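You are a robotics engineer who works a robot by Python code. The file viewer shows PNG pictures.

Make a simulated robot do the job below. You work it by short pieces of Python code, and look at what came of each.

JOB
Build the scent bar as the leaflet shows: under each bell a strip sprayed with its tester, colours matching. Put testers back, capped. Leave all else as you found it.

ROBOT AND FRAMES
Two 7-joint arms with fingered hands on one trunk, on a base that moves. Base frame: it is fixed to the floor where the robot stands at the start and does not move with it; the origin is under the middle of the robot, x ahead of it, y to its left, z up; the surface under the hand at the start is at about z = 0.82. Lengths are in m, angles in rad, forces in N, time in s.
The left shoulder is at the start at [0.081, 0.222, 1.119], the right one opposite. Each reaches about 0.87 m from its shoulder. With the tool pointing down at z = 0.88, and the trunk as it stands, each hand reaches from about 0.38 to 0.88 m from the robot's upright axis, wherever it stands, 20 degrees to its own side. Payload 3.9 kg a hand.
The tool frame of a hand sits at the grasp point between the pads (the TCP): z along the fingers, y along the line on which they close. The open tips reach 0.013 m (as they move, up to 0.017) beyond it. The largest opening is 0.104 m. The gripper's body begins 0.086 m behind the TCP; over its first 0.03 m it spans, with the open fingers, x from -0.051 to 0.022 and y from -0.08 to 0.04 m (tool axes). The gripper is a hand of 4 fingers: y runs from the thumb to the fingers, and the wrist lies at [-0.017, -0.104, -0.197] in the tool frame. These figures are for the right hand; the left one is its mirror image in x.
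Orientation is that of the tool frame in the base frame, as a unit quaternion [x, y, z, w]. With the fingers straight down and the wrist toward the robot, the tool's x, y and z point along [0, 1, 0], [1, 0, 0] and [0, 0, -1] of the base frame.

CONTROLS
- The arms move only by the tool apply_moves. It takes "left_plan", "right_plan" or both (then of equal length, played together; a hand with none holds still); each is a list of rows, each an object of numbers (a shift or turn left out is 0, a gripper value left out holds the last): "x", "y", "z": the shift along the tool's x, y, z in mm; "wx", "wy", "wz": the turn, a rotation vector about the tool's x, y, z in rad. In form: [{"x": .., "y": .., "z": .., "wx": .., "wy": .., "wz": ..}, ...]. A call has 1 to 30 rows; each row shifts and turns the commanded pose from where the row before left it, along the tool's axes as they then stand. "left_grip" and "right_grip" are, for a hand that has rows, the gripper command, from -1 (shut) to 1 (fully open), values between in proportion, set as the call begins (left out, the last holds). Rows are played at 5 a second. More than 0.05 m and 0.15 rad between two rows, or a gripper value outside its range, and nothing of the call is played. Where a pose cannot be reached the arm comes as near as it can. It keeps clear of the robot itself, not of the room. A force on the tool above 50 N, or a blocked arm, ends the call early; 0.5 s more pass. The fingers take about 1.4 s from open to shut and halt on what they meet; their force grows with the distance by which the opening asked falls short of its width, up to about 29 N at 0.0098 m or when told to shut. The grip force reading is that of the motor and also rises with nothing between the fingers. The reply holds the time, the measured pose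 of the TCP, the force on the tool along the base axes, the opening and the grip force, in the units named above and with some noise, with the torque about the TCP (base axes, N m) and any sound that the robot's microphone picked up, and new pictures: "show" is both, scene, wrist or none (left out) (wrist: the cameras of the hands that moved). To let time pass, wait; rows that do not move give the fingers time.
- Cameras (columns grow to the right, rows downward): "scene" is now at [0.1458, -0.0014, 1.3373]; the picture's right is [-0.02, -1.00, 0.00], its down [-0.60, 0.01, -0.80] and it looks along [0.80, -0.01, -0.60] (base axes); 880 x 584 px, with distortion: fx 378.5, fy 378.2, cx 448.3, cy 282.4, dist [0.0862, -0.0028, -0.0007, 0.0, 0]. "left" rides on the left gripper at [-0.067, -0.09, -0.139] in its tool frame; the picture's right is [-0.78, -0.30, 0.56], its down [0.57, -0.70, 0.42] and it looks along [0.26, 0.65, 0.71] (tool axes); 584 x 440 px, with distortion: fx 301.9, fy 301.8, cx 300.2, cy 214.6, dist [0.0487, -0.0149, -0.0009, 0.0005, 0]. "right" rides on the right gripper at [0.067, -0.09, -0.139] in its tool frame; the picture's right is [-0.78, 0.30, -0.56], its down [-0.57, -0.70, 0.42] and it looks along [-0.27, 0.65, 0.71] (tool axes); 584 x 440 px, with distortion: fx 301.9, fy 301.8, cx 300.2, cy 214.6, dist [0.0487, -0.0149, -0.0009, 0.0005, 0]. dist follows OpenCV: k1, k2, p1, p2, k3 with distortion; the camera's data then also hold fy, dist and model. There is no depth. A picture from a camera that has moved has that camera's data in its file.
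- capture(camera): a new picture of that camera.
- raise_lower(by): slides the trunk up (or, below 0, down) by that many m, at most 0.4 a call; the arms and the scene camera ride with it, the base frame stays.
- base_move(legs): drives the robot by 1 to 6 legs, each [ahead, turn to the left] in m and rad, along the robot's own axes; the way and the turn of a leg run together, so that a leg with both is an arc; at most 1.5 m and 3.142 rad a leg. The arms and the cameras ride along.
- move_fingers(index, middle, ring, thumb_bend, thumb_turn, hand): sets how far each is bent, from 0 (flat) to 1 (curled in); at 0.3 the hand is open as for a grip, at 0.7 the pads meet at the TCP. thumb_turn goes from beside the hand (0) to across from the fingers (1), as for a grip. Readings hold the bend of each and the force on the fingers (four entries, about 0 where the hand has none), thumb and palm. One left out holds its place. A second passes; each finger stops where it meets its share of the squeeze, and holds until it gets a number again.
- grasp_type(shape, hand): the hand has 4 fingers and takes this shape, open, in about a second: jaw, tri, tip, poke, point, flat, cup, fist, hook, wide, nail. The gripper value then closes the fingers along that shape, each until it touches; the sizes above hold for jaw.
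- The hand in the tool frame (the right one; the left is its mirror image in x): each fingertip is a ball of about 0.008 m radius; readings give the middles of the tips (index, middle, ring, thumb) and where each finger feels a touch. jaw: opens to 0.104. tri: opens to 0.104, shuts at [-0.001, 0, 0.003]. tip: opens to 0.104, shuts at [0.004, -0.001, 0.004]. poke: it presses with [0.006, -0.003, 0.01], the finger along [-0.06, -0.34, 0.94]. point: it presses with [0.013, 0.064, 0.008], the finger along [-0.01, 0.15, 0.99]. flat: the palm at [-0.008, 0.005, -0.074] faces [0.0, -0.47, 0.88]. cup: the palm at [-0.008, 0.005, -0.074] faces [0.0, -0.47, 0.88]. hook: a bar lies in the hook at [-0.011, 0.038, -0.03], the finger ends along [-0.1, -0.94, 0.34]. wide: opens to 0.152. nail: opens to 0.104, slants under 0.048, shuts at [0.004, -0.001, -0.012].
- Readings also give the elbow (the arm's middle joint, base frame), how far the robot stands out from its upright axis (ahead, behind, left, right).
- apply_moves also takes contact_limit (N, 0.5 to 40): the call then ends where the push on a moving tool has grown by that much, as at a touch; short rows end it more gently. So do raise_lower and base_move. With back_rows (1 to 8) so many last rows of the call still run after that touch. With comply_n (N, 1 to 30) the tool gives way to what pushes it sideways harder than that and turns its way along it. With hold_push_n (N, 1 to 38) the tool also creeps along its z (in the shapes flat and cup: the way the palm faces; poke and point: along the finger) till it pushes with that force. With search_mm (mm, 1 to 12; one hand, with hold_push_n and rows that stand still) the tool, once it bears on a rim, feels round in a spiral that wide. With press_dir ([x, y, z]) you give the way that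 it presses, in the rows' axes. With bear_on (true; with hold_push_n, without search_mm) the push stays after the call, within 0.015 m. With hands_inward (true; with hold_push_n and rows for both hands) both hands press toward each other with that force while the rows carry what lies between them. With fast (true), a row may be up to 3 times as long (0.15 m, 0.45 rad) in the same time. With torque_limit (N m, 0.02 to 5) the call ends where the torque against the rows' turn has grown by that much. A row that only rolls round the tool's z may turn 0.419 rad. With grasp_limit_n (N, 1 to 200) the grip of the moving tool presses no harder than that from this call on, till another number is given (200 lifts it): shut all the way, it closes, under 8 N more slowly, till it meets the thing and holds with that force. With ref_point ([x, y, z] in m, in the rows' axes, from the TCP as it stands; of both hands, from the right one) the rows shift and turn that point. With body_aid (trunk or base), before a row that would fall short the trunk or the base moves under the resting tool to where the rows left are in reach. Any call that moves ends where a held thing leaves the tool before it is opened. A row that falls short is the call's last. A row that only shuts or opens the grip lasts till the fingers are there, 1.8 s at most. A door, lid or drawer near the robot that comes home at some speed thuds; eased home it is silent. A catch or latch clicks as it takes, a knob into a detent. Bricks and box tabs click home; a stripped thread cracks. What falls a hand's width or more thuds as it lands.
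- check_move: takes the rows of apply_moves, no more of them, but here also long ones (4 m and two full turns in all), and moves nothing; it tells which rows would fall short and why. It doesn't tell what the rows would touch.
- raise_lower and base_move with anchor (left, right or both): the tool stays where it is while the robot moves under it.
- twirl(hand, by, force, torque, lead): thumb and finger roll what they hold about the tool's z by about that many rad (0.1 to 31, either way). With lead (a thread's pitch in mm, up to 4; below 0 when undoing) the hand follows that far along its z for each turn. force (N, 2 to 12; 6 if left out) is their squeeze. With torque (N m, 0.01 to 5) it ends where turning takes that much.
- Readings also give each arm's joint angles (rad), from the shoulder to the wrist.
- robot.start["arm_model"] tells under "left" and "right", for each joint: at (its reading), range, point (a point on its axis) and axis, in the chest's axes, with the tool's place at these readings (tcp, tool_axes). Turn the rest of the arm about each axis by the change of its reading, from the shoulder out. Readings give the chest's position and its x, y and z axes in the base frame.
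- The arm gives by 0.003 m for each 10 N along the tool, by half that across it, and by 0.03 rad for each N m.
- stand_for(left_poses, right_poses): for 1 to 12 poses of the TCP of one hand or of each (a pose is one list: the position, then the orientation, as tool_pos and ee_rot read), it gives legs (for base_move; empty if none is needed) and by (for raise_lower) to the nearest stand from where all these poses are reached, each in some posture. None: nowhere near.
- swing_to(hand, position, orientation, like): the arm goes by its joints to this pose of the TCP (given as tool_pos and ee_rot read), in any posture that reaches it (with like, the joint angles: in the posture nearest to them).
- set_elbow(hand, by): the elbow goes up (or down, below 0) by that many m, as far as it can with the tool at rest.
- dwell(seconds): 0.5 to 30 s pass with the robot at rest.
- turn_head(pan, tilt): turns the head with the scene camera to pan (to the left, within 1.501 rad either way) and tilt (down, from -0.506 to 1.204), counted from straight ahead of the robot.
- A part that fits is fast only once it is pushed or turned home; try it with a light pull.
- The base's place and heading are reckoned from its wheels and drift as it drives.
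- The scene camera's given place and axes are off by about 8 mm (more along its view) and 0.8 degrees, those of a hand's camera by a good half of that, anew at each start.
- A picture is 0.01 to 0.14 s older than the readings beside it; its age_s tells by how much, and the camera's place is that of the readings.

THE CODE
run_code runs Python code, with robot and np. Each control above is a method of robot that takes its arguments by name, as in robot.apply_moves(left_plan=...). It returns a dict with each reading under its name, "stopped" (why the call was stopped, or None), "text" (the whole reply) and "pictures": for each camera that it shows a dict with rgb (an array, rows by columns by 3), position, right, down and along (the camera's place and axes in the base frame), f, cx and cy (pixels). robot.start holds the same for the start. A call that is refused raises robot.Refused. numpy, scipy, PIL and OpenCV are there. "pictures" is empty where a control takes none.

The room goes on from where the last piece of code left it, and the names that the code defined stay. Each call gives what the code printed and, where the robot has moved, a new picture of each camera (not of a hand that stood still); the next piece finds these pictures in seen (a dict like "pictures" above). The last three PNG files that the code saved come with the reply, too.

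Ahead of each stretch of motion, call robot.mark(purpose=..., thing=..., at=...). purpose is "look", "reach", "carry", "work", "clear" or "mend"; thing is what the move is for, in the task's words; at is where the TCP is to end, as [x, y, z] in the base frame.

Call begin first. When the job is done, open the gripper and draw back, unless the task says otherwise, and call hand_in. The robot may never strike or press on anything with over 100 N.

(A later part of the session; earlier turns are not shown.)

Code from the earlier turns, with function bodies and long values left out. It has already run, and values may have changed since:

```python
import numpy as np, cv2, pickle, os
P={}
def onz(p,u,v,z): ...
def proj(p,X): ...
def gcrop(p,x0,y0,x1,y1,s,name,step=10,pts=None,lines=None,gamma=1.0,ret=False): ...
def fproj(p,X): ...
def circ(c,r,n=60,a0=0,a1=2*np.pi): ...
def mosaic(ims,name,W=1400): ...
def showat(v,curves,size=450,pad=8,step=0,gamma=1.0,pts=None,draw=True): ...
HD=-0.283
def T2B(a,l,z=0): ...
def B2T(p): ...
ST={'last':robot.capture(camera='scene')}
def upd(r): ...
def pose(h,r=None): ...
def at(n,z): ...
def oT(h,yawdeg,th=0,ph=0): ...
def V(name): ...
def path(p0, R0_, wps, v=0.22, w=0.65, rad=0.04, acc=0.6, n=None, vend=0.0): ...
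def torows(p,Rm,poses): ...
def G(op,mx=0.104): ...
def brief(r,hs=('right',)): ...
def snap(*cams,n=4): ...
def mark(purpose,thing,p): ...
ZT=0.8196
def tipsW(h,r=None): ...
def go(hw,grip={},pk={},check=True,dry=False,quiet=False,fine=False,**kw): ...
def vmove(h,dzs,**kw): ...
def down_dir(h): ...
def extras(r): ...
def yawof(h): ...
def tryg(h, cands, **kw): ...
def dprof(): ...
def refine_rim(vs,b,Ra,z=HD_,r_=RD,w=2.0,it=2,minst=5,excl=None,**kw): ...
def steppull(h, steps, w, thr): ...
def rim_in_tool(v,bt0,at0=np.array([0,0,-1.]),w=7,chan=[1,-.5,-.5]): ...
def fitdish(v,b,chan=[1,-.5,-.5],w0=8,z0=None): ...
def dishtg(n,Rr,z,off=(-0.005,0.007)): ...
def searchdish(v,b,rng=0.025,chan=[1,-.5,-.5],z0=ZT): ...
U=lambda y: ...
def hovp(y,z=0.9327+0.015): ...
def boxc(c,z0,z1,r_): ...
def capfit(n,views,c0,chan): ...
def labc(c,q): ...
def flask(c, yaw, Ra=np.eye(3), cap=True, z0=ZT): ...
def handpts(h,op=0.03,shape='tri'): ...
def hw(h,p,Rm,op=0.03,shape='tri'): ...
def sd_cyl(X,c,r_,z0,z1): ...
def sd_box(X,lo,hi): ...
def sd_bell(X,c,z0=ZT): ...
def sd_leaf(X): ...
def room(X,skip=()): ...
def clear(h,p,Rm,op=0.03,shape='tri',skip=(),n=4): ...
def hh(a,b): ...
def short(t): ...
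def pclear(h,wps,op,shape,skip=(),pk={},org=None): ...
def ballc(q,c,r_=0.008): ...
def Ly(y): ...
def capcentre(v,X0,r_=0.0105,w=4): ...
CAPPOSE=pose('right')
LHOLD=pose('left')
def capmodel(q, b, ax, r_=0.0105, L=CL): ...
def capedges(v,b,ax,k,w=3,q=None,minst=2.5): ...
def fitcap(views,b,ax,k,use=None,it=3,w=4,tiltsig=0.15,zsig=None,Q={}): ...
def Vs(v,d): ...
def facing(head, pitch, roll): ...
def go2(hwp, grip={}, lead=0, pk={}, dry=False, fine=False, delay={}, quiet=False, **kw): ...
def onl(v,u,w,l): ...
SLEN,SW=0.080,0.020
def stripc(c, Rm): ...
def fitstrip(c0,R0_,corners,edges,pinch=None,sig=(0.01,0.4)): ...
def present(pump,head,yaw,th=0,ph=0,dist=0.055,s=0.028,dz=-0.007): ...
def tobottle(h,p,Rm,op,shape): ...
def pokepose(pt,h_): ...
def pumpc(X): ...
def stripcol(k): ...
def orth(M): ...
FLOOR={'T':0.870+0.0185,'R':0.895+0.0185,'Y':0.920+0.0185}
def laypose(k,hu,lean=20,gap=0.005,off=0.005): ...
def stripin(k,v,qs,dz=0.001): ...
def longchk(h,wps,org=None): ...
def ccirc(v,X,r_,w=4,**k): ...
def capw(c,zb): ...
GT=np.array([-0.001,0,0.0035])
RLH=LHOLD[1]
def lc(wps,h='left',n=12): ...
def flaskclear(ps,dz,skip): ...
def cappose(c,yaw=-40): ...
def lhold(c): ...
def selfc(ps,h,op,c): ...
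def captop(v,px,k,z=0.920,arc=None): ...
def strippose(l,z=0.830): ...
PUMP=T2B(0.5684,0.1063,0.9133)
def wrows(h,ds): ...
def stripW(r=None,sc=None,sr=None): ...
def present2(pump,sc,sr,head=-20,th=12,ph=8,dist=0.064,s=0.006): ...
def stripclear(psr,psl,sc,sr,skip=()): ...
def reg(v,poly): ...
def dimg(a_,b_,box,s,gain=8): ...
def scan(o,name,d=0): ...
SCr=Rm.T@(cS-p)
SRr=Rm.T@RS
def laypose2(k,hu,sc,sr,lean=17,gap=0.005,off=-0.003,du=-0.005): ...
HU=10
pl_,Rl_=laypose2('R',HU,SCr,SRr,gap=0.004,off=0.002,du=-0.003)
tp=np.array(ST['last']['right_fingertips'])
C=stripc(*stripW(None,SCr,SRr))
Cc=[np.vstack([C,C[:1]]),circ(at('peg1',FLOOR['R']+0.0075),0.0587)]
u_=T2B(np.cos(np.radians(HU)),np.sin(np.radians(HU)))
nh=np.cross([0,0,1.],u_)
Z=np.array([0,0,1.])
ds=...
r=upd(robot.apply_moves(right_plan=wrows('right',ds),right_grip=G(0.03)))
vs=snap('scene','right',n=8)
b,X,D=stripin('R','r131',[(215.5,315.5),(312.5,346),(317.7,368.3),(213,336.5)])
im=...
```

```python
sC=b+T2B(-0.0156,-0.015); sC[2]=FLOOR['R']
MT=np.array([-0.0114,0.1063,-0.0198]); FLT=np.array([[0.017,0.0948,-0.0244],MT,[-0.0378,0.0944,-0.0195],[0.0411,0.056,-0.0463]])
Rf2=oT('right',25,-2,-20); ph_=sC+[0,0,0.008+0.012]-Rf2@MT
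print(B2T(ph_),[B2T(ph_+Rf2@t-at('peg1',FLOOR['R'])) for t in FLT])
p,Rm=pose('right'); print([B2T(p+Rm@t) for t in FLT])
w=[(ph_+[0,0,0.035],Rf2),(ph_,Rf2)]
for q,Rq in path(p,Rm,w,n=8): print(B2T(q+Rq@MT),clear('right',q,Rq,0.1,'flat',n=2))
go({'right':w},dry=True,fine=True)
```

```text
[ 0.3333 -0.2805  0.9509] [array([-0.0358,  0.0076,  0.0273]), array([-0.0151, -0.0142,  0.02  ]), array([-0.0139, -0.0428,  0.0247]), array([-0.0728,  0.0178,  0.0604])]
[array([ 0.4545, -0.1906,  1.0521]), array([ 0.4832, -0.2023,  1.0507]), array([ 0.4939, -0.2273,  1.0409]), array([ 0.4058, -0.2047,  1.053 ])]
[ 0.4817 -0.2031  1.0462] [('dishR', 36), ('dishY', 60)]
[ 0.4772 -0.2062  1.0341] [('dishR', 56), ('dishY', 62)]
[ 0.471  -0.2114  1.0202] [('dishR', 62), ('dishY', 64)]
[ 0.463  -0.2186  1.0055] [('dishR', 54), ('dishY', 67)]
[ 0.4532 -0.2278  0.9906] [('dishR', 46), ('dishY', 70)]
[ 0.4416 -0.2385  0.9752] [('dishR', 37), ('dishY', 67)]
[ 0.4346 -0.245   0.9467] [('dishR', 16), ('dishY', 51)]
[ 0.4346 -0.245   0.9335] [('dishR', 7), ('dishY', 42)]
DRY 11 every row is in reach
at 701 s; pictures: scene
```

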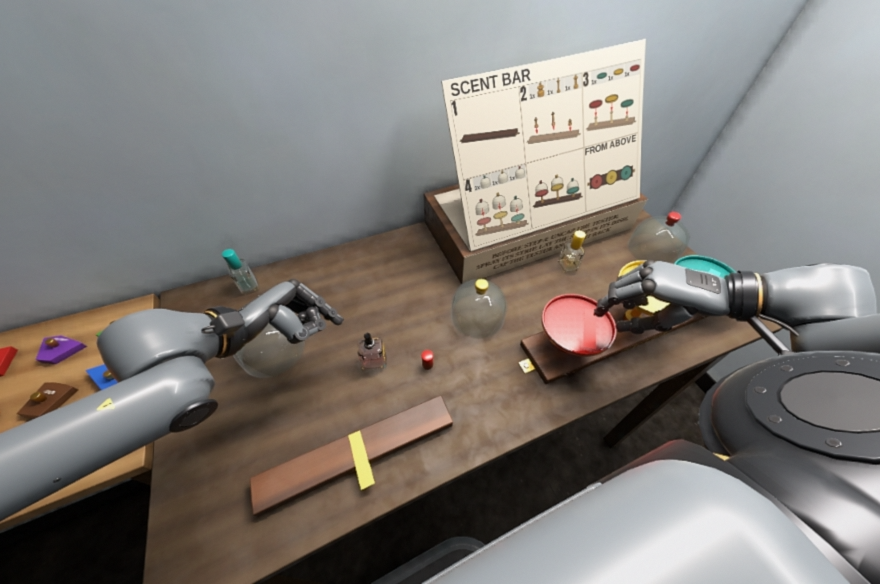

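```python
mark('reach','red strip',ph_-[0,0,0.012])
r=upd(robot.grasp_type(shape='flat',hand='right'))
r=go({'right':w},fine=True,pk=dict(v=0.15,acc=0.3,rad=0.02)); extras(r)
vs=snap('scene','right',n=6)
print([B2T(t-sC) for t in tipsW('right')])
mosaic([showat(v,[circ(at('peg1',FLOOR['R']+0.0075),0.0587)],size=660,pad=10,gamma=1.0,step=10,draw=False) for v in vs],'a.png')
```

```text
12 rows
right T [ 0.3347 -0.2808  0.9511] B [ 0.243  -0.3631  0.9511] F [0.2, -0.9, -0.7] M [0.0, 0.01, 0.0] op 0.0 gf 0.0 ff [0.1, 0.0, 0.1, 0.0, 0.0, 0.0]
   q [0.393, 2.463, -1.532, 2.323, -0.417, 0.255, 1.7] elbowT [ 0.1216 -0.2708  1.4586] z [-0.33   -0.0836 -0.9403] tips [[0.0166, 0.0959, -0.0234], [-0.011, 0.1058, -0.019], [-0.0386, 0.0974, -0.0242], [0.0419, 0.0558, -0.047]]
t 704.8 stopped None chest z 1.2604 {"right joints allow a turn about the tool's z of": [0.524, -5.585]}
[]
views ['s132', 'r132']
[array([-0.0185,  0.0214,  0.0266]), array([ 0.0006, -0.0003,  0.0199]), array([ 0.0069, -0.0276,  0.0285]), array([-0.0567,  0.0323,  0.0616])]
at 705 s; pictures: scene, right, a.png
```

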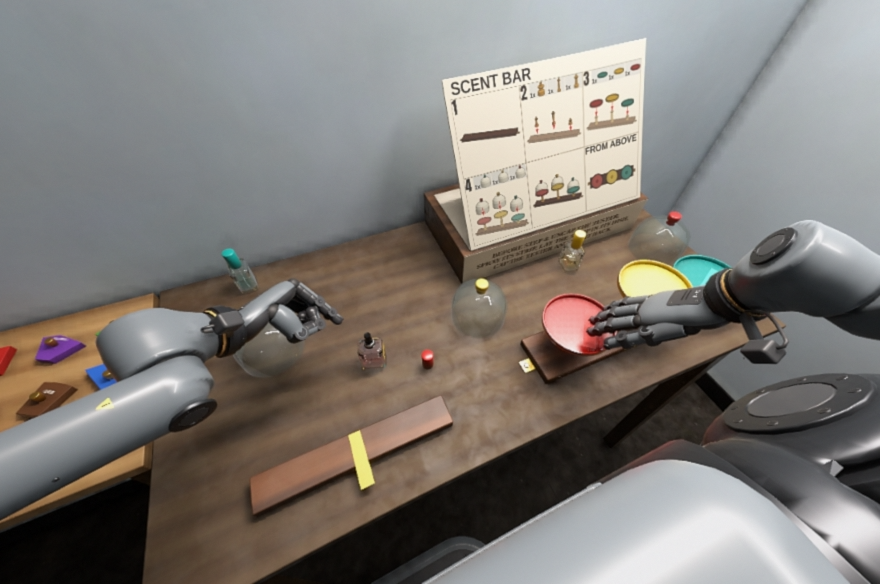

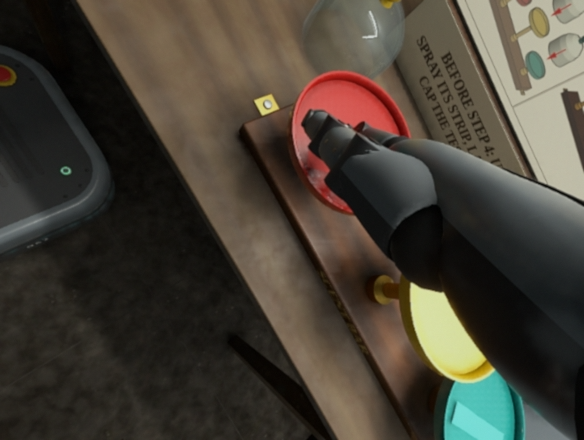

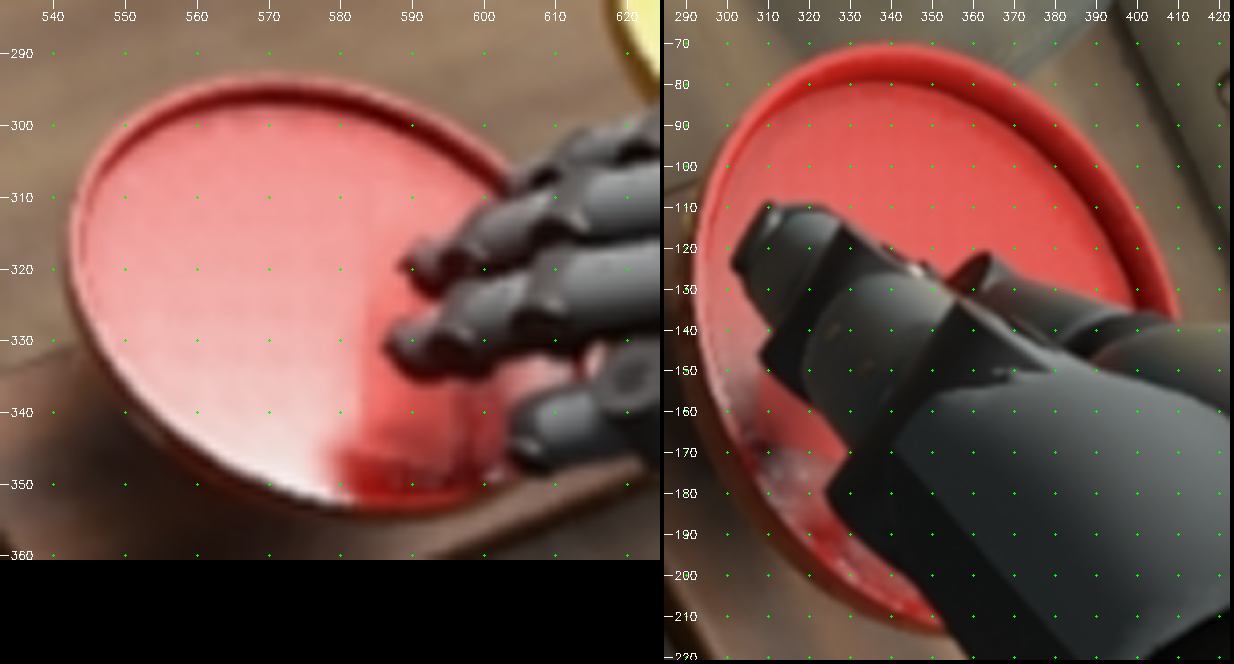

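```python
mark('work','red strip',pose('right')[0]+T2B(0.0156,0.015,-0.012))
r=vmove('right',[-3,-3,-2.5,-1.2,-1,-1,-0.8],contact_limit=0.8); print([B2T(t-sC) for t in tipsW('right')])
d=T2B(0.0156,0.015); L=np.linalg.norm(d); d/=L
steps=np.array([0,1.5,2.5,3.3,3.5,3.5,3.3,2.5,1.5]); steps*=L/steps.sum()
r=upd(robot.apply_moves(right_plan=wrows('right',[d*s for s in steps]),hold_push_n=1,press_dir=down_dir('right'))); brief(r); extras(r)
print([B2T(t-at('peg1',FLOOR['R'])) for t in tipsW('right')])
vs=snap('scene',n=6)
mosaic([showat(v,[circ(at('peg1',FLOOR['R']+0.0075),0.0587)],size=800,pad=10,gamma=1.5,step=10,draw=False) for v in vs],'a.png')
```

```text
right T [ 0.3334 -0.2801  0.9377] B [ 0.2419 -0.3621  0.9377] F [-1.4, -0.1, -0.1] M [0.0, -0.08, 0.02] op 0.0 gf 0.1 ff [0.0, 0.0, 0.0, 0.0, 0.0, 0.0]
   q [0.387, 2.419, -1.546, 2.309, -0.417, 0.22, 1.689] elbowT [ 0.1234 -0.2784  1.452 ] z [-0.3273 -0.0835 -0.9412] tips [[0.0166, 0.0959, -0.0234], [-0.0117, 0.1065, -0.0196], [-0.0386, 0.0974, -0.0242], [0.0419, 0.0558, -0.047]]
t 707.0 stopped stopped in row 7 (right hand): the force on the tool changed by as much as was asked; the commanded pose now lies on the row's line, as far along as the tool got chest z 1.2604 {"right joints allow a turn about the tool's z of": [0.524, -5.76], 'stopped in row 7 (right hand)': "the force on the tool changed by as much as was asked; the commanded pose now lies on the row's line, as far along as the tool got"}
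[array([-0.0198,  0.0221,  0.0135]), array([0.0004, 0.0001, 0.0072]), array([ 0.0056, -0.0269,  0.0154]), array([-0.0581,  0.0329,  0.0484])]
right T [ 0.3497 -0.2651  0.9367] B [ 0.2618 -0.3522  0.9367] F [-0.7, 0.8, 0.6] M [-0.02, -0.07, 0.02] op 0.0 gf 0.2 ff [0.0, 0.2, 0.1, 0.0, 0.0, 0.0]
   q [0.288, 2.4, -1.407, 2.32, -0.428, 0.188, 1.775] elbowT [ 0.1386 -0.2772  1.4485] z [-0.3263 -0.0815 -0.9417] tips [[0.0166, 0.0959, -0.0234], [-0.011, 0.1048, -0.0186], [-0.0386, 0.0974, -0.0242], [0.0419, 0.0558, -0.047]]
t 709.3 stopped None chest z 1.2604 {"right joints allow a turn about the tool's z of": [0.524, -5.76]}
[]
[array([-0.0184,  0.0227,  0.0126]), array([-0.0003,  0.0005,  0.0059]), array([ 0.0069, -0.0264,  0.0145]), array([-0.0567,  0.0336,  0.0475])]
views ['s133']
at 709 s; pictures: scene, right, a.png
```

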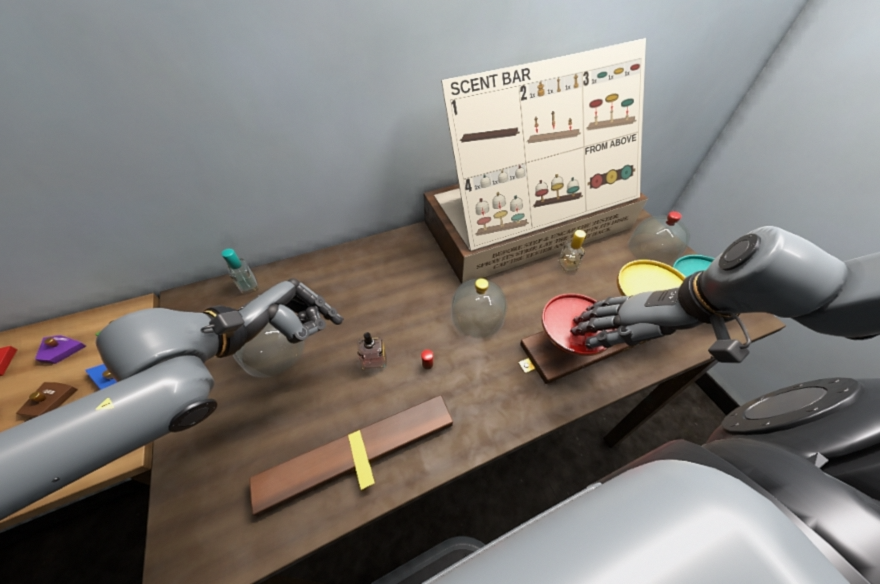

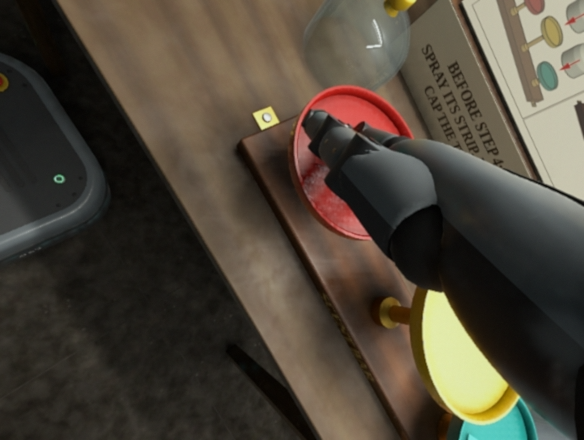

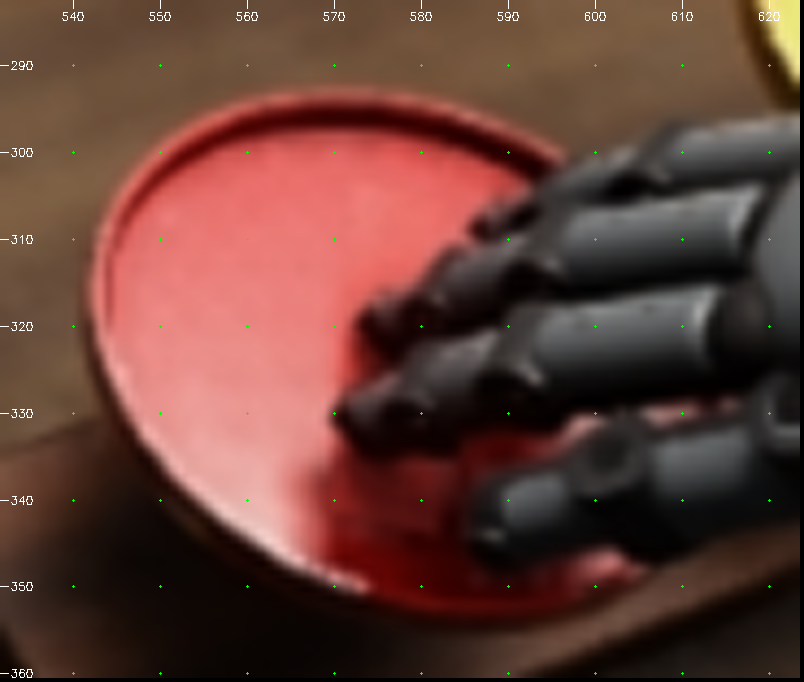

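```python
mark('clear','red strip',pose('right')[0]+[0,0,0.045])
r=vmove('right',[0.5,0.7,0.8,1,1.5,2.5,5,9,13,11])
vs=snap('scene','right',n=8)
mosaic([showat(v,[circ(at('peg1',FLOOR['R']+0.0075),0.0587)],size=660,pad=10,gamma=1.5 if v[0]=='s' else 1,step=10,draw=False) for v in vs],'a.png')
```

```text
right T [ 0.3479 -0.265   0.9821] B [ 0.2601 -0.3516  0.9821] F [-1.0, 0.2, -0.8] M [0.01, -0.01, 0.0] op 0.0 gf 0.1 ff [0.0, 0.1, 0.0, 0.0, 0.1, 0.1]
   q [0.342, 2.564, -1.393, 2.377, -0.387, 0.309, 1.772] elbowT [ 0.1227 -0.2437  1.4814] z [-0.3301 -0.0839 -0.9402] tips [[0.0166, 0.0959, -0.0234], [-0.0109, 0.1046, -0.0196], [-0.0386, 0.0974, -0.0242], [0.0419, 0.0558, -0.047]]
t 711.8 stopped None chest z 1.2604 {"right joints allow a turn about the tool's z of": [0.0, -4.538]}
views ['s134', 'r134']
at 712 s; pictures: scene, right, a.png
```

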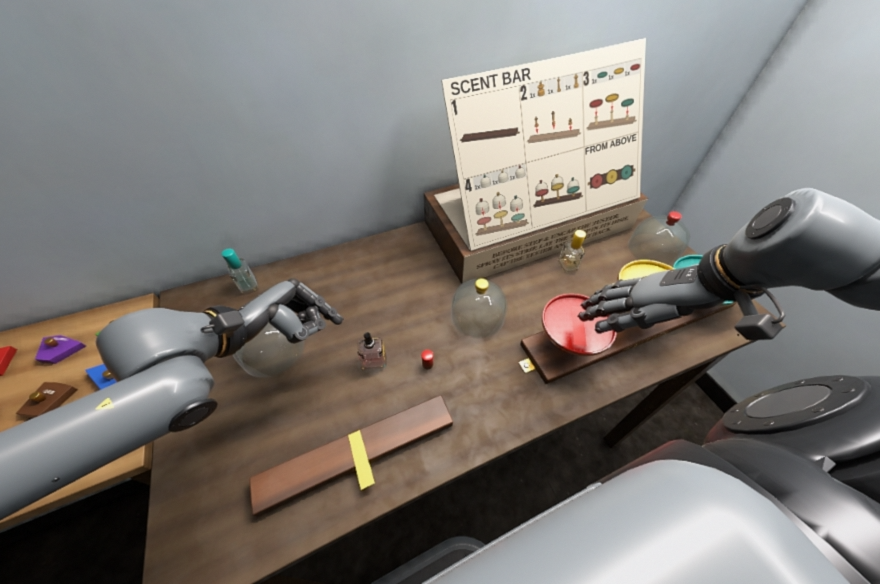

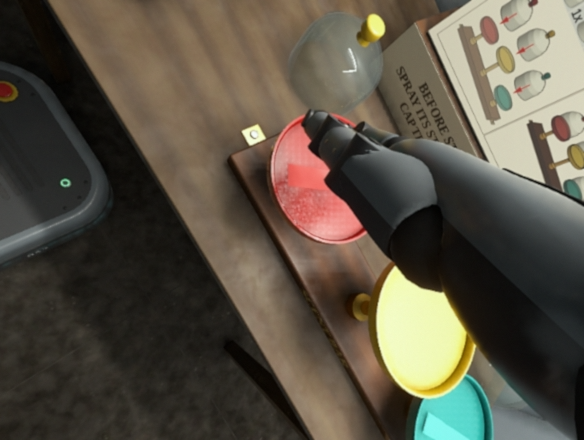

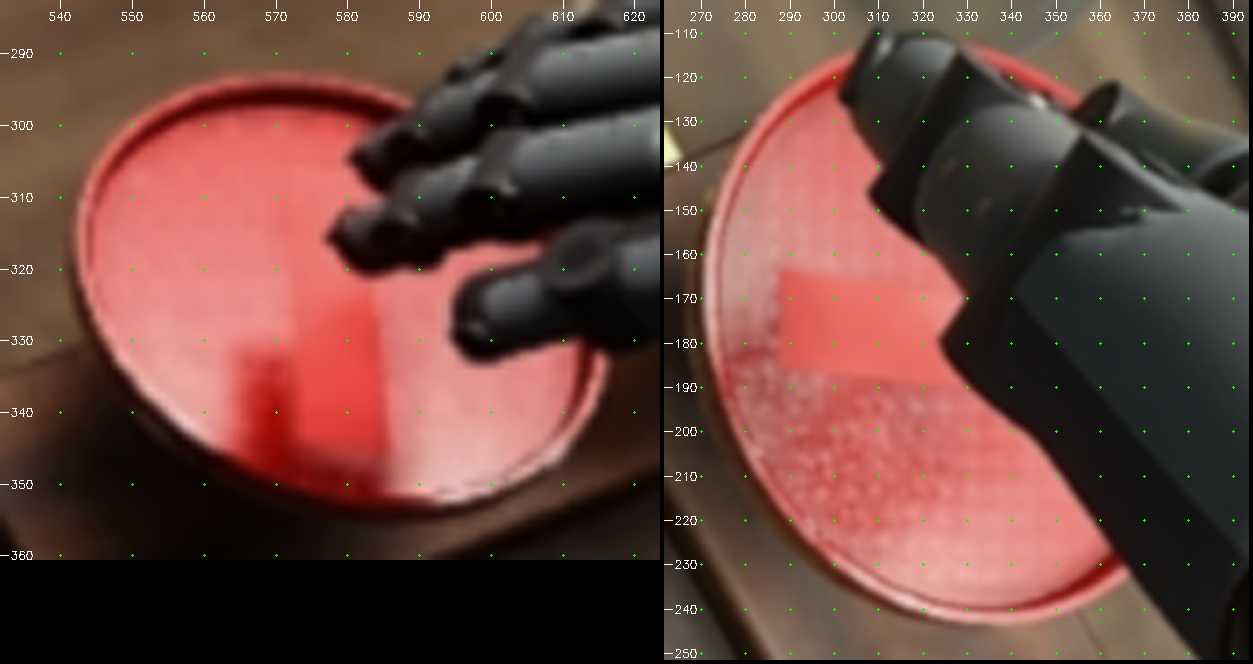

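```python
b,X,D=stripin('R','r134',[(287.7,163.5),(327,169),(327,189),(287.7,185)])
u=(D[1]-D[0]+D[2]-D[3]); u/=np.linalg.norm(u); n_=np.array([u[1],-u[0]]); cen=(D[0]+D[3])/2+u*SLEN/2
print(cen,np.linalg.norm([cen+u*SLEN/2*i+n_*SW/2*j for i in(1,-1) for j in (1,-1)],axis=1))
a=captop('l129',(440,331),'R',z=0.8566); print('cap by left',B2T(a[:3]),a[3])
capB=T2B(0.5235,0.0177,ZT); Rc=oT('right',-40,15); pc=capB+[0,0,0.0205]-Rc@GT
for am,lm,zm,ym in ((0.50,-0.2,1.02,15),(0.55,-0.2,1.02,15),(0.55,-0.2,1.0,0),(0.55,-0.25,1.02,15),(0.58,-0.2,1.02,25),(0.50,-0.15,1.0,10),(0.46,-0.12,1.0,10)):
    w=[(T2B(am,lm,zm),oT('right',ym,8,-5)),(pc+T2B(-0.005,-0.02,0.085),Rc)]
    o=pose('right'); ps=path(*o,w); ps2=path(*ps[-1],[(pc,Rc),(pc+[0,0,0.09],Rc),(CAPPOSE[0]+[0,0,0.04],CAPPOSE[1]),CAPPOSE],n=min(12,30-len(ps)))
    print(am,lm,zm,ym,len(ps),robot.check_move(right_plan=torows(*o,ps+ps2))['text'].split('\n')[0][:140],pclear('right',w,0.1,'flat')[:2])
```

```text
r134 [ 0.3618 -0.3472  0.0599] [ 0.3617 -0.3479] [ 0.4444 -0.2331  0.895 ] 42
r134 corners from dish centre [[-0.026, 0.0316], [0.0074, 0.0109], [-0.0031, -0.0047], [-0.0362, 0.0157]] radii [0.0409 0.0131 0.0057 0.0394] sides [0.0189 0.0393 0.0188 0.0389] centre [-0.0145  0.0134]
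[0.0029 0.0026] [0.0416 0.0433 0.0394 0.0412]
cap by left [0.5242 0.0186 0.8566] 0.010788080791174713
0.5 -0.2 1.02 15 14 right hand would fall short: row 12, 13, 14, 15, 16, 17, 18, 19, 20, 22, 23, 24, 25 (row 12: joint 1, 2 at its end (1 is at the shoulder); s [('dishR', 31), ('bellY', 34)]
0.55 -0.2 1.02 15 15 right hand would fall short: row 13, 14, 15, 16, 17, 18, 19, 21, 23, 24, 25, 26 (row 13: joint 1, 2 at its end (1 is at the shoulder); short [('dishR', 31), ('bellY', 32)]
0.55 -0.2 1.0 0 13 right hand would fall short: row 12, 13, 14, 15, 16, 17, 19, 21, 22, 23, 24 (row 12: joint 1, 2 at its end (1 is at the shoulder); short by  [('bellY', 23), ('dishR', 31)]
0.55 -0.25 1.02 15 15 right hand would fall short: row 13, 14, 15, 16, 17, 18, 19, 21, 23, 24, 25, 26 (row 13: joint 1, 2 at its end (1 is at the shoulder); short [('bellY', 25), ('dishR', 31)]
0.58 -0.2 1.02 25 17 right hand would fall short: row 15, 16, 17, 18, 19, 20, 21, 23, 25, 26, 27, 28 (row 15: joint 1, 2 at its end (1 is at the shoulder); short [('dishR', 31), ('bellY', 35)]
0.5 -0.15 1.0 10 14 right hand would fall short: row 12, 13, 14, 15, 16, 17, 18, 19, 20, 22, 23, 24, 25 (row 12: joint 1, 2 at its end (1 is at the shoulder); s [('dishR', 31), ('bellY', 37)]
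0.46 -0.12 1.0 10 14 right hand would fall short: row 9, 10, 11, 12, 13, 20, 21, 22, 24, 25, 26 (row 9: joint 2, 4 at its end (1 is at the shoulder); short by 0. [('dishR', 31), ('bellY', 52)]
at 712 s; pictures: scene
```

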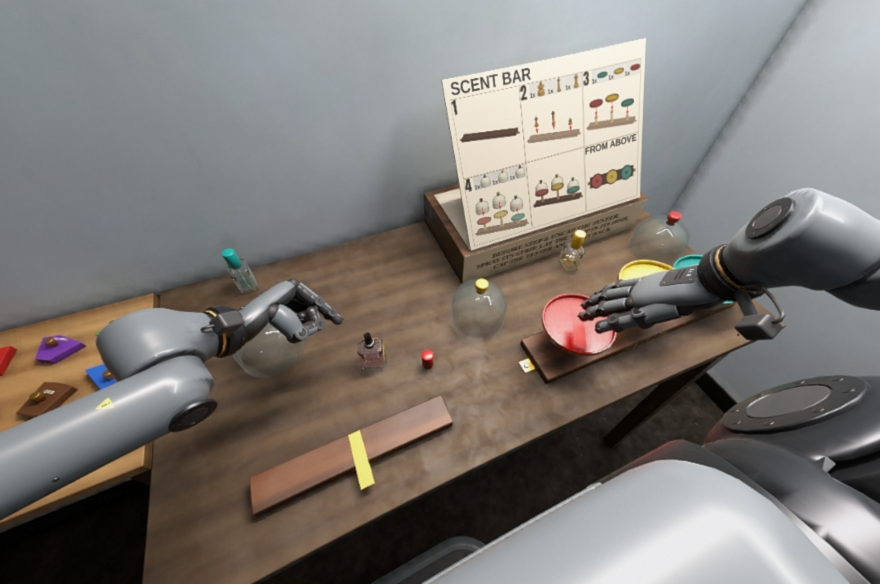

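```python
import itertools
good=[]
o=pose('right')
for (am,lm,zm),ym,th,ph in itertools.product(((0.50,-0.24,1.02),(0.56,-0.22,1.02),(0.56,-0.12,1.02)),(25,-10),(0,25),(0,25)):
    w=[(T2B(am,lm,zm),oT('right',ym,th,ph)),(pc+T2B(-0.005,-0.02,0.085),Rc)]
    ps=path(*o,w)
    if len(ps)>24: continue
    ps2=path(*ps[-1],[(pc,Rc),(pc+[0,0,0.09],Rc),(CAPPOSE[0]+[0,0,0.04],CAPPOSE[1]),CAPPOSE],n=min(8,30-len(ps)))
    t=robot.check_move(right_plan=torows(*o,ps+ps2))['text']
    if t.startswith('every'): good.append(w); print(len(good)-1,am,lm,zm,ym,th,ph,len(ps),pclear('right',w,0.1,'flat')[:3])
```

```text
0 0.56 -0.22 1.02 -10 0 25 15 [('dishR', 31), ('bellY', 33), ('dishY', 68)]
1 0.56 -0.22 1.02 -10 25 0 15 [('bellY', 27), ('dishR', 31), ('dishY', 67)]
2 0.56 -0.12 1.02 -10 25 0 14 [('dishR', 31), ('bellY', 46), ('dishY', 68)]
at 712 s; pictures: scene
```

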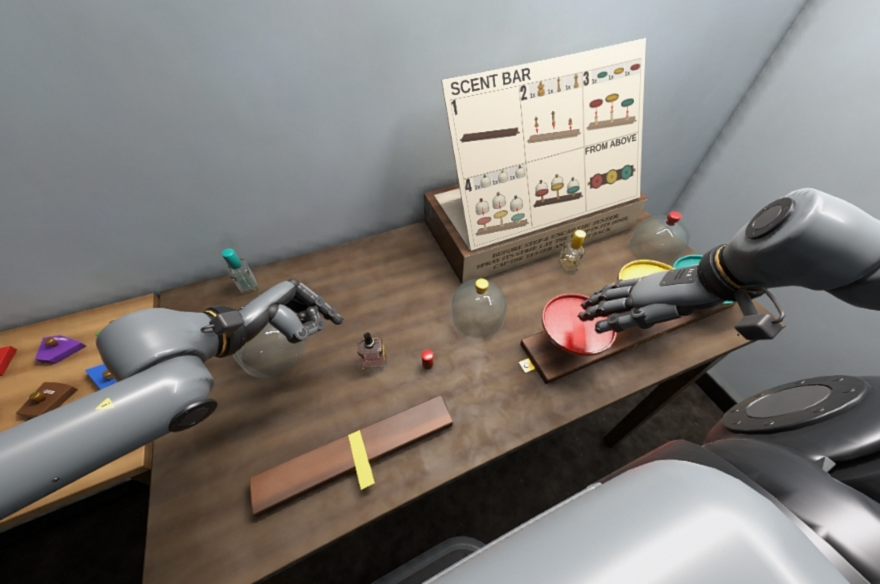

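```python
mark('reach','red cap',pc)
r=go({'right':good[2]},fine=True); extras(r)
r=upd(robot.grasp_type(shape='tri',hand='right'))
mark('reach','red tester',LHOLD[0])
r=upd(robot.grasp_type(shape='tri',hand='left')); brief(r,['right','left'])
vs=snap('scene','right','left')
res={}
for v in vs[1:]:
    a=captop(v,proj(V(v),T2B(0.523,0.018,0.8566))[0],'R',z=0.8566); b=ccirc(v,PUMP+(T2B(-0.002,-0.001) if v[0]=='r' else 0),0.0055,w=3); res[v]=(a,b); print(v,'cap',B2T(a[:3]),a[3],'pump',B2T(b[:3]),b[3],B2T(b[:3]-a[:3]))
ims=[]
for v in vs[1:]:
    a,b=res[v]; ims.append(showat(v,[circ(a[:3],a[3]),circ(a[:3]-[0,0,0.037],0.0102)],size=340,pad=10)); ims.append(showat(v,flask(b[:2],HD+np.radians(-20),cap=False)+[circ(b[:3],b[3])],size=340,pad=10,gamma=0.6))
mosaic(ims,'a.png')
```

```text
14 rows
right T [ 0.5201 -0.0018  0.9304] B [ 0.4989 -0.147   0.9304] F [0.2, -0.4, 0.3] M [-0.01, 0.0, 0.0] op 0.0 gf 0.0 ff [0.1, 0.0, 0.1, 0.1, 0.1, 0.0]
   q [-0.012, 0.775, -0.798, 2.396, -0.178, -1.623, 1.768] elbowT [ 0.181  -0.2471  1.0371] z [ 0.2174  0.1432 -0.9655] tips [[0.0166, 0.0959, -0.0234], [-0.0109, 0.1046, -0.0196], [-0.0386, 0.0974, -0.0242], [0.0419, 0.0558, -0.047]]
t 715.9 stopped None chest z 1.2617 {"right joints allow a turn about the tool's z of": [0.524, -1.571]}
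[]
right T [ 0.5201 -0.0019  0.9304] B [ 0.4989 -0.1471  0.9304] F [0.5, -0.4, 0.2] M [0.02, 0.01, 0.02] op 0.0968 gf 0.0 ff [0.0, 0.1, 0.0, 0.0, 0.0, 0.0]
   q [-0.012, 0.775, -0.796, 2.398, -0.176, -1.621, 1.766] elbowT [ 0.181  -0.2471  1.0371] z [ 0.2178  0.1415 -0.9657] tips [[0.0126, 0.0592, 0.003], [-0.0108, 0.0604, 0.0043], [-0.0298, -0.007, -0.0546], [0.0001, -0.0598, 0.0006]]
left T [0.5911 0.1498 0.9469] B [ 0.6094 -0.0212  0.9469] F [-0.8, -0.3, 0.8] M [0.0, 0.0, 0.01] op 0.0973 gf 0.2 ff [0.0, 0.1, 0.1, 0.0, 0.1, 0.1]
   q [0.784, 1.051, -1.288, 2.032, 0.874, -0.291, 1.274] elbowT [0.3407 0.6007 1.1692] z [-0.4307 -0.5946 -0.679 ] tips [[-0.0125, 0.0571, 0.0036], [0.0109, 0.054, 0.0053], [0.0301, -0.0067, -0.0539], [-0.0003, -0.0571, 0.0016]]
t 717.7 stopped None chest z 1.2617 {}
views ['s135', 'r135', 'l135']
r135 cap [0.5226 0.018  0.8566] 0.010450385025059277 pump [0.5679 0.1059 0.9133] 0.005562992394772128 [0.0453 0.0879 0.0567]
l135 cap [0.5243 0.0186 0.8566] 0.01059421059832306 pump [0.5682 0.1059 0.9133] 0.0049617856796076035 [0.044  0.0874 0.0567]
at 721 s; pictures: scene, right, left, a.png
```

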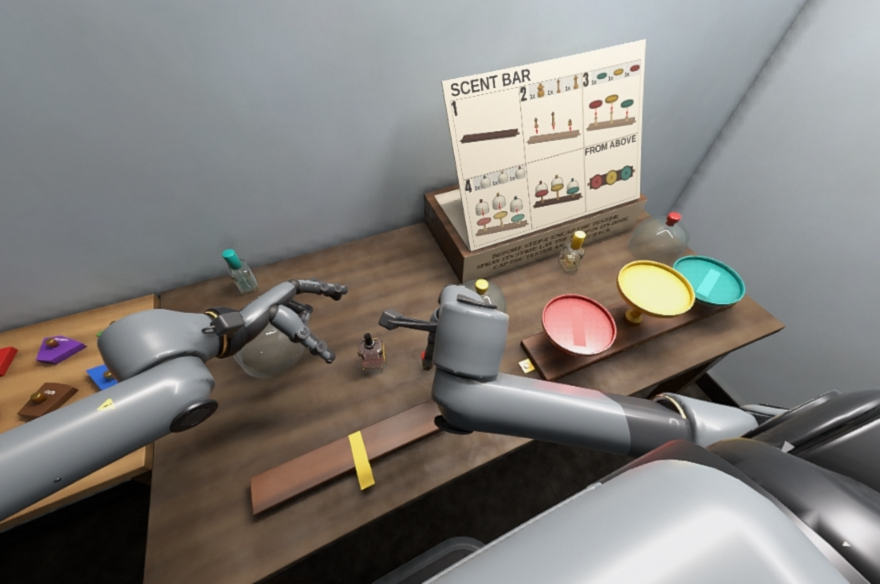

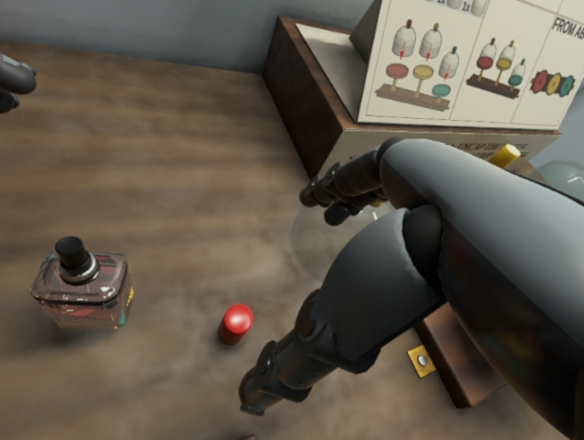

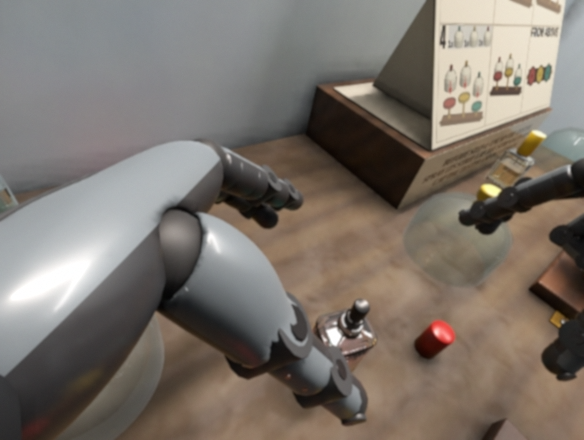

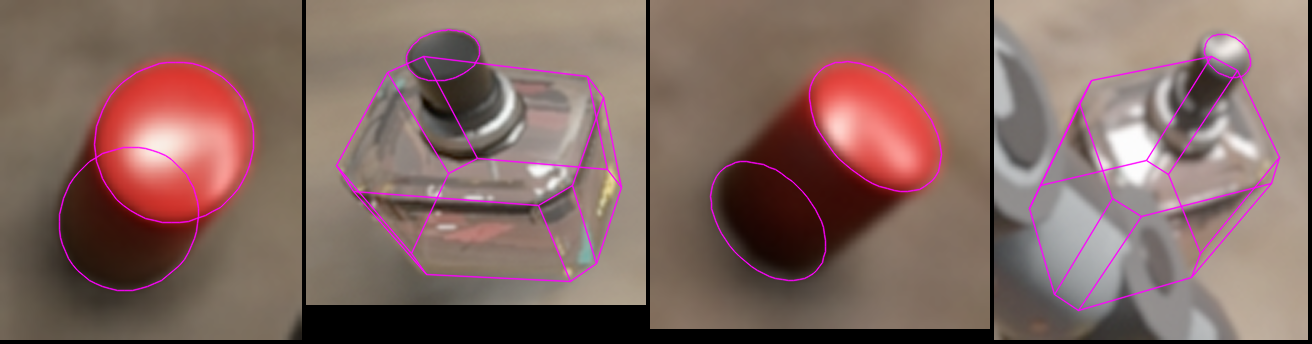

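```python
capB=T2B(0.5238,0.0183,ZT); pc=capB+[0,0,0.0205]-Rc@GT; lh=(T2B(0.5708,0.1088,0.8523),RLH)
wl=[(lh[0]+T2B(0.008,0.022,0.035),RLH),lh]; wr=[(pc+[0,0,0.04],Rc),(pc,Rc)]
mark('reach','red tester and its cap',pc)
r=go2({'left':wl,'right':wr},grip={'left':G(0.06),'right':G(0.046)},fine=True,pk=dict(v=0.10,acc=0.3))
q=robot.capture(camera='right')['pictures']['right']; P['r900']=q; a=captop('r900',(303,267),'R',z=0.8566); p,Rm=pose('right'); off=Rm.T@(a[:3]-[0,0,0.0165]-p); print('cap in tool',off)
assert abs(off[0]+0.003)<0.004 and abs(off[1])<0.005
r=upd(robot.apply_moves(left_plan=[{'x':0.0}]*2,right_plan=[{'x':0.0}]*2,left_grip=-1,right_grip=-1,grasp_limit_n=22)); brief(r,['left','right']); extras(r)
vs=snap('right','left')
pm={}
for v,q0,q1 in ((vs[0],(80,112),(305,268)),(vs[1],(335,200),(462,273))):
    a=ccirc(v,onz(V(v),*q0,0.9133),0.0055,w=3); b=captop(v,q1,'R',z=0.8566); pm[v]=(a,b); print(v,'pump',B2T(a[:3]),a[3],'cap',B2T(b[:3]),b[3],'rel',B2T(a[:3]-b[:3]))
ims=[]
for v in pm:
    a,b=pm[v]; ims+=[showat(v,[circ(a[:3],a[3]),circ(a[:3]-[0,0,0.03],0.009)],size=340,pad=12,gamma=0.6),showat(v,[circ(b[:3],b[3]),circ(b[:3]-[0,0,0.037],0.0102)],size=340,pad=10,gamma=0.7)]
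mosaic(ims,'a.png')
```

```text
8 rows
left T [0.5713 0.1087 0.8535] B [ 0.5789 -0.0551  0.8535] F [-0.5, 0.1, -1.1] M [-0.01, -0.02, 0.02] op 0.0592 gf 0.1 ff [0.1, 0.1, 0.1, 0.0, 0.0, 0.0]
   q [0.572, 0.784, -1.258, 1.812, 0.646, -0.279, 1.244] elbowT [0.3247 0.5537 1.0852] z [-0.4307 -0.5946 -0.679 ] tips [[-0.01, 0.0372, 0.0035], [0.0109, 0.0383, 0.0038], [0.0301, -0.0067, -0.0539], [0.0001, -0.0387, 0.0032]]
right T [0.5226 0.0185 0.8431] B [ 0.507  -0.1282  0.8431] F [0.0, -0.2, -0.4] M [-0.02, -0.01, 0.02] op 0.0458 gf 0.0 ff [0.0, 0.1, 0.1, 0.0, 0.1, 0.0]
   q [-0.017, 0.698, -0.916, 2.147, -0.291, -1.456, 1.874] elbowT [ 0.1765 -0.2267  1.0268] z [ 0.2111  0.1447 -0.9667] tips [[0.0102, 0.0317, 0.0043], [-0.0107, 0.0305, 0.0045], [-0.0298, -0.007, -0.0546], [-0.0003, -0.0314, 0.0023]]
t 723.3 stopped None chest z 1.2599 {"left joints allow a turn about the tool's z of": [2.094, -2.618], "right joints allow a turn about the tool's z of": [1.047, -6.283]}
cap in tool [-0.0021 -0.0005  0.0025]
left T [0.5712 0.1089 0.8538] B [ 0.5789 -0.0549  0.8538] F [-0.1, -1.1, -0.6] M [-0.01, 0.02, 0.02] op 0.0235 gf 21.8 ff [10.6, 10.6, 0.0, 0.0, 21.2, 0.1]
   q [0.572, 0.784, -1.258, 1.813, 0.644, -0.279, 1.244] elbowT [0.3247 0.5537 1.0852] z [-0.4284 -0.5956 -0.6795] tips [[-0.0089, 0.0204, 0.0043], [0.0113, 0.0199, 0.0034], [0.0294, -0.0058, -0.0616], [0.0011, -0.0227, 0.0027]]
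right T [0.523  0.0174 0.8427] B [ 0.5071 -0.1293  0.8427] F [0.6, 0.0, 1.3] M [-0.01, -0.02, 0.0] op 0.0082 gf 18.4 ff [9.4, 8.2, 0.0, 0.0, 17.0, 0.0]
   q [-0.017, 0.698, -0.916, 2.149, -0.291, -1.457, 1.874] elbowT [ 0.1771 -0.2304  1.0221] z [ 0.2111  0.1447 -0.9667] tips [[0.0076, 0.008, 0.0056], [-0.0107, 0.0109, 0.0039], [-0.0305, -0.0071, -0.0603], [-0.0003, -0.0191, 0.0024]]
t 725.8 stopped None chest z 1.2599 {'left_mean force': [-0.04, 0.17, 0.07], 'left_touch': [[-0.0093, 0.0147, 0.0041], [0.0106, 0.0145, 0.0044], None, [0.001, -0.0168, 0.0029]], 'right_mean force': [-0.07, 0.04, 0.27], 'right_touch': [[0.005, 0.0055, 0.004], [-0.0078, 0.0053, 0.0061], None, [-0.0003, -0.0135, 0.0028]], "left joints allow a turn about the tool's z of": [2.094, -2.618], "right joints allow a turn about the tool's z of": [1.047, -6.283]}
[]
views ['r136', 'l136']
r136 pump [0.5667 0.104  0.9133] 0.005520160959935963 cap [0.5185 0.0175 0.8566] 0.010119747702857626 rel [0.0482 0.0865 0.0567]
l136 pump [0.5709 0.1078 0.9133] 0.005046963826788822 cap [0.522  0.0202 0.8566] 0.010288743288916108 rel [0.0488 0.0877 0.0567]
at 726 s; pictures: scene, right, left, a.png
```

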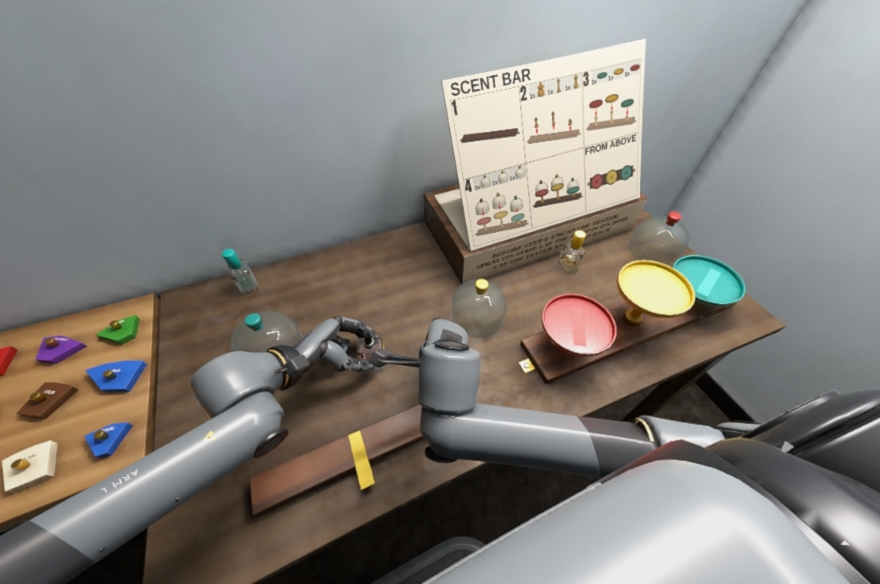

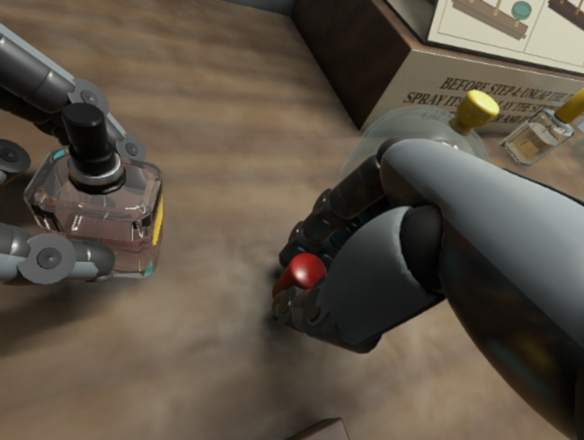

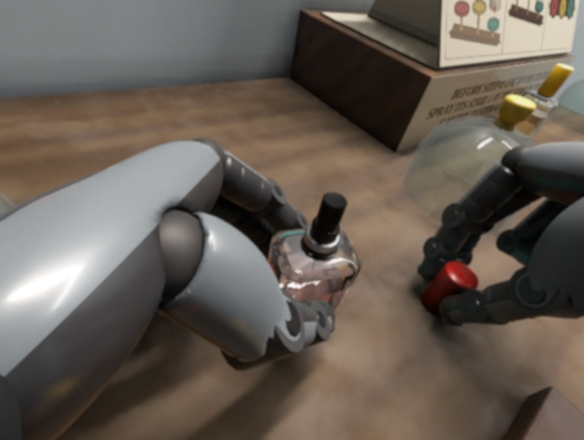

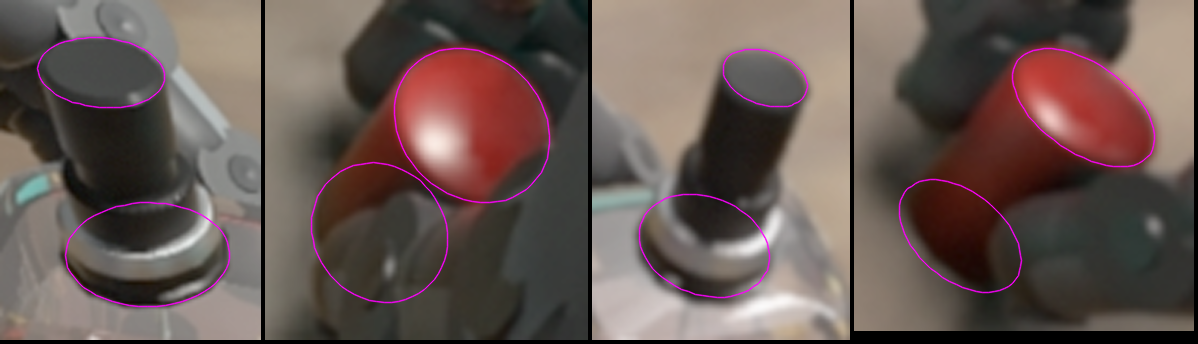

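```python
p0,R0_=pose('right'); GRIPZ=p0[2]-ZT; pL=pm[vs[1]][0][:3]; pR=pm[vs[0]][0][:3]
tgt=p0+T2B(0.0475,0.0860,0.9213-ZT)
w=[(p0+T2B(0.0,0.005,0.06),R0_),(p0+T2B(0.02,0.04,0.112),R0_),(tgt+[0,0,0.008],R0_),(tgt,R0_)]
mark('carry','red cap',tgt-[0,0,0.038])
r=go({'right':w},fine=True,pk=dict(v=0.15,rad=0.02,acc=0.4))
vs=snap('right','left')
zb=pose('right')[0][2]-GRIPZ
ims=[showat(vs[1],capw(pL,zb)+[circ(pL,0.0055),circ(pL-[0,0,0.03],0.009)],size=640,pad=25,gamma=0.6),showat(vs[0],capw(pR,zb)+[circ(pR,0.0055),circ(pR-[0,0,0.03],0.009)],size=640,pad=25,gamma=0.6)]
mosaic(ims,'a.png')
```

```text
9 rows
right T [0.5702 0.1047 0.9453] B [ 0.5768 -0.0587  0.9453] F [0.8, 0.2, -0.5] M [0.0, -0.01, 0.01] op 0.007 gf 22.0 ff [12.2, 10.8, 0.1, 0.0, 21.5, 0.0]
   q [0.318, 0.433, -0.934, 2.126, -0.175, -1.827, 1.78] elbowT [ 0.2752 -0.1555  1.0081] z [ 0.2111  0.1447 -0.9667] tips [[0.0076, 0.008, 0.0056], [-0.0107, 0.0109, 0.0039], [-0.03, -0.0048, -0.0648], [-0.0002, -0.0172, 0.0032]]
t 728.0 stopped None chest z 1.2603 {'left_touch': [[-0.01, 0.0149, 0.0043], [0.0107, 0.0139, 0.0042], None, [-0.0001, -0.0168, 0.0035]], 'right_touch': [[0.005, 0.0062, 0.0034], [-0.0075, 0.0057, 0.0062], None, [0.0002, -0.0127, 0.0027]], "right joints allow a turn about the tool's z of": [0.349, -1.92]}
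views ['r137', 'l137']
at 728 s; pictures: scene, right, a.png
```

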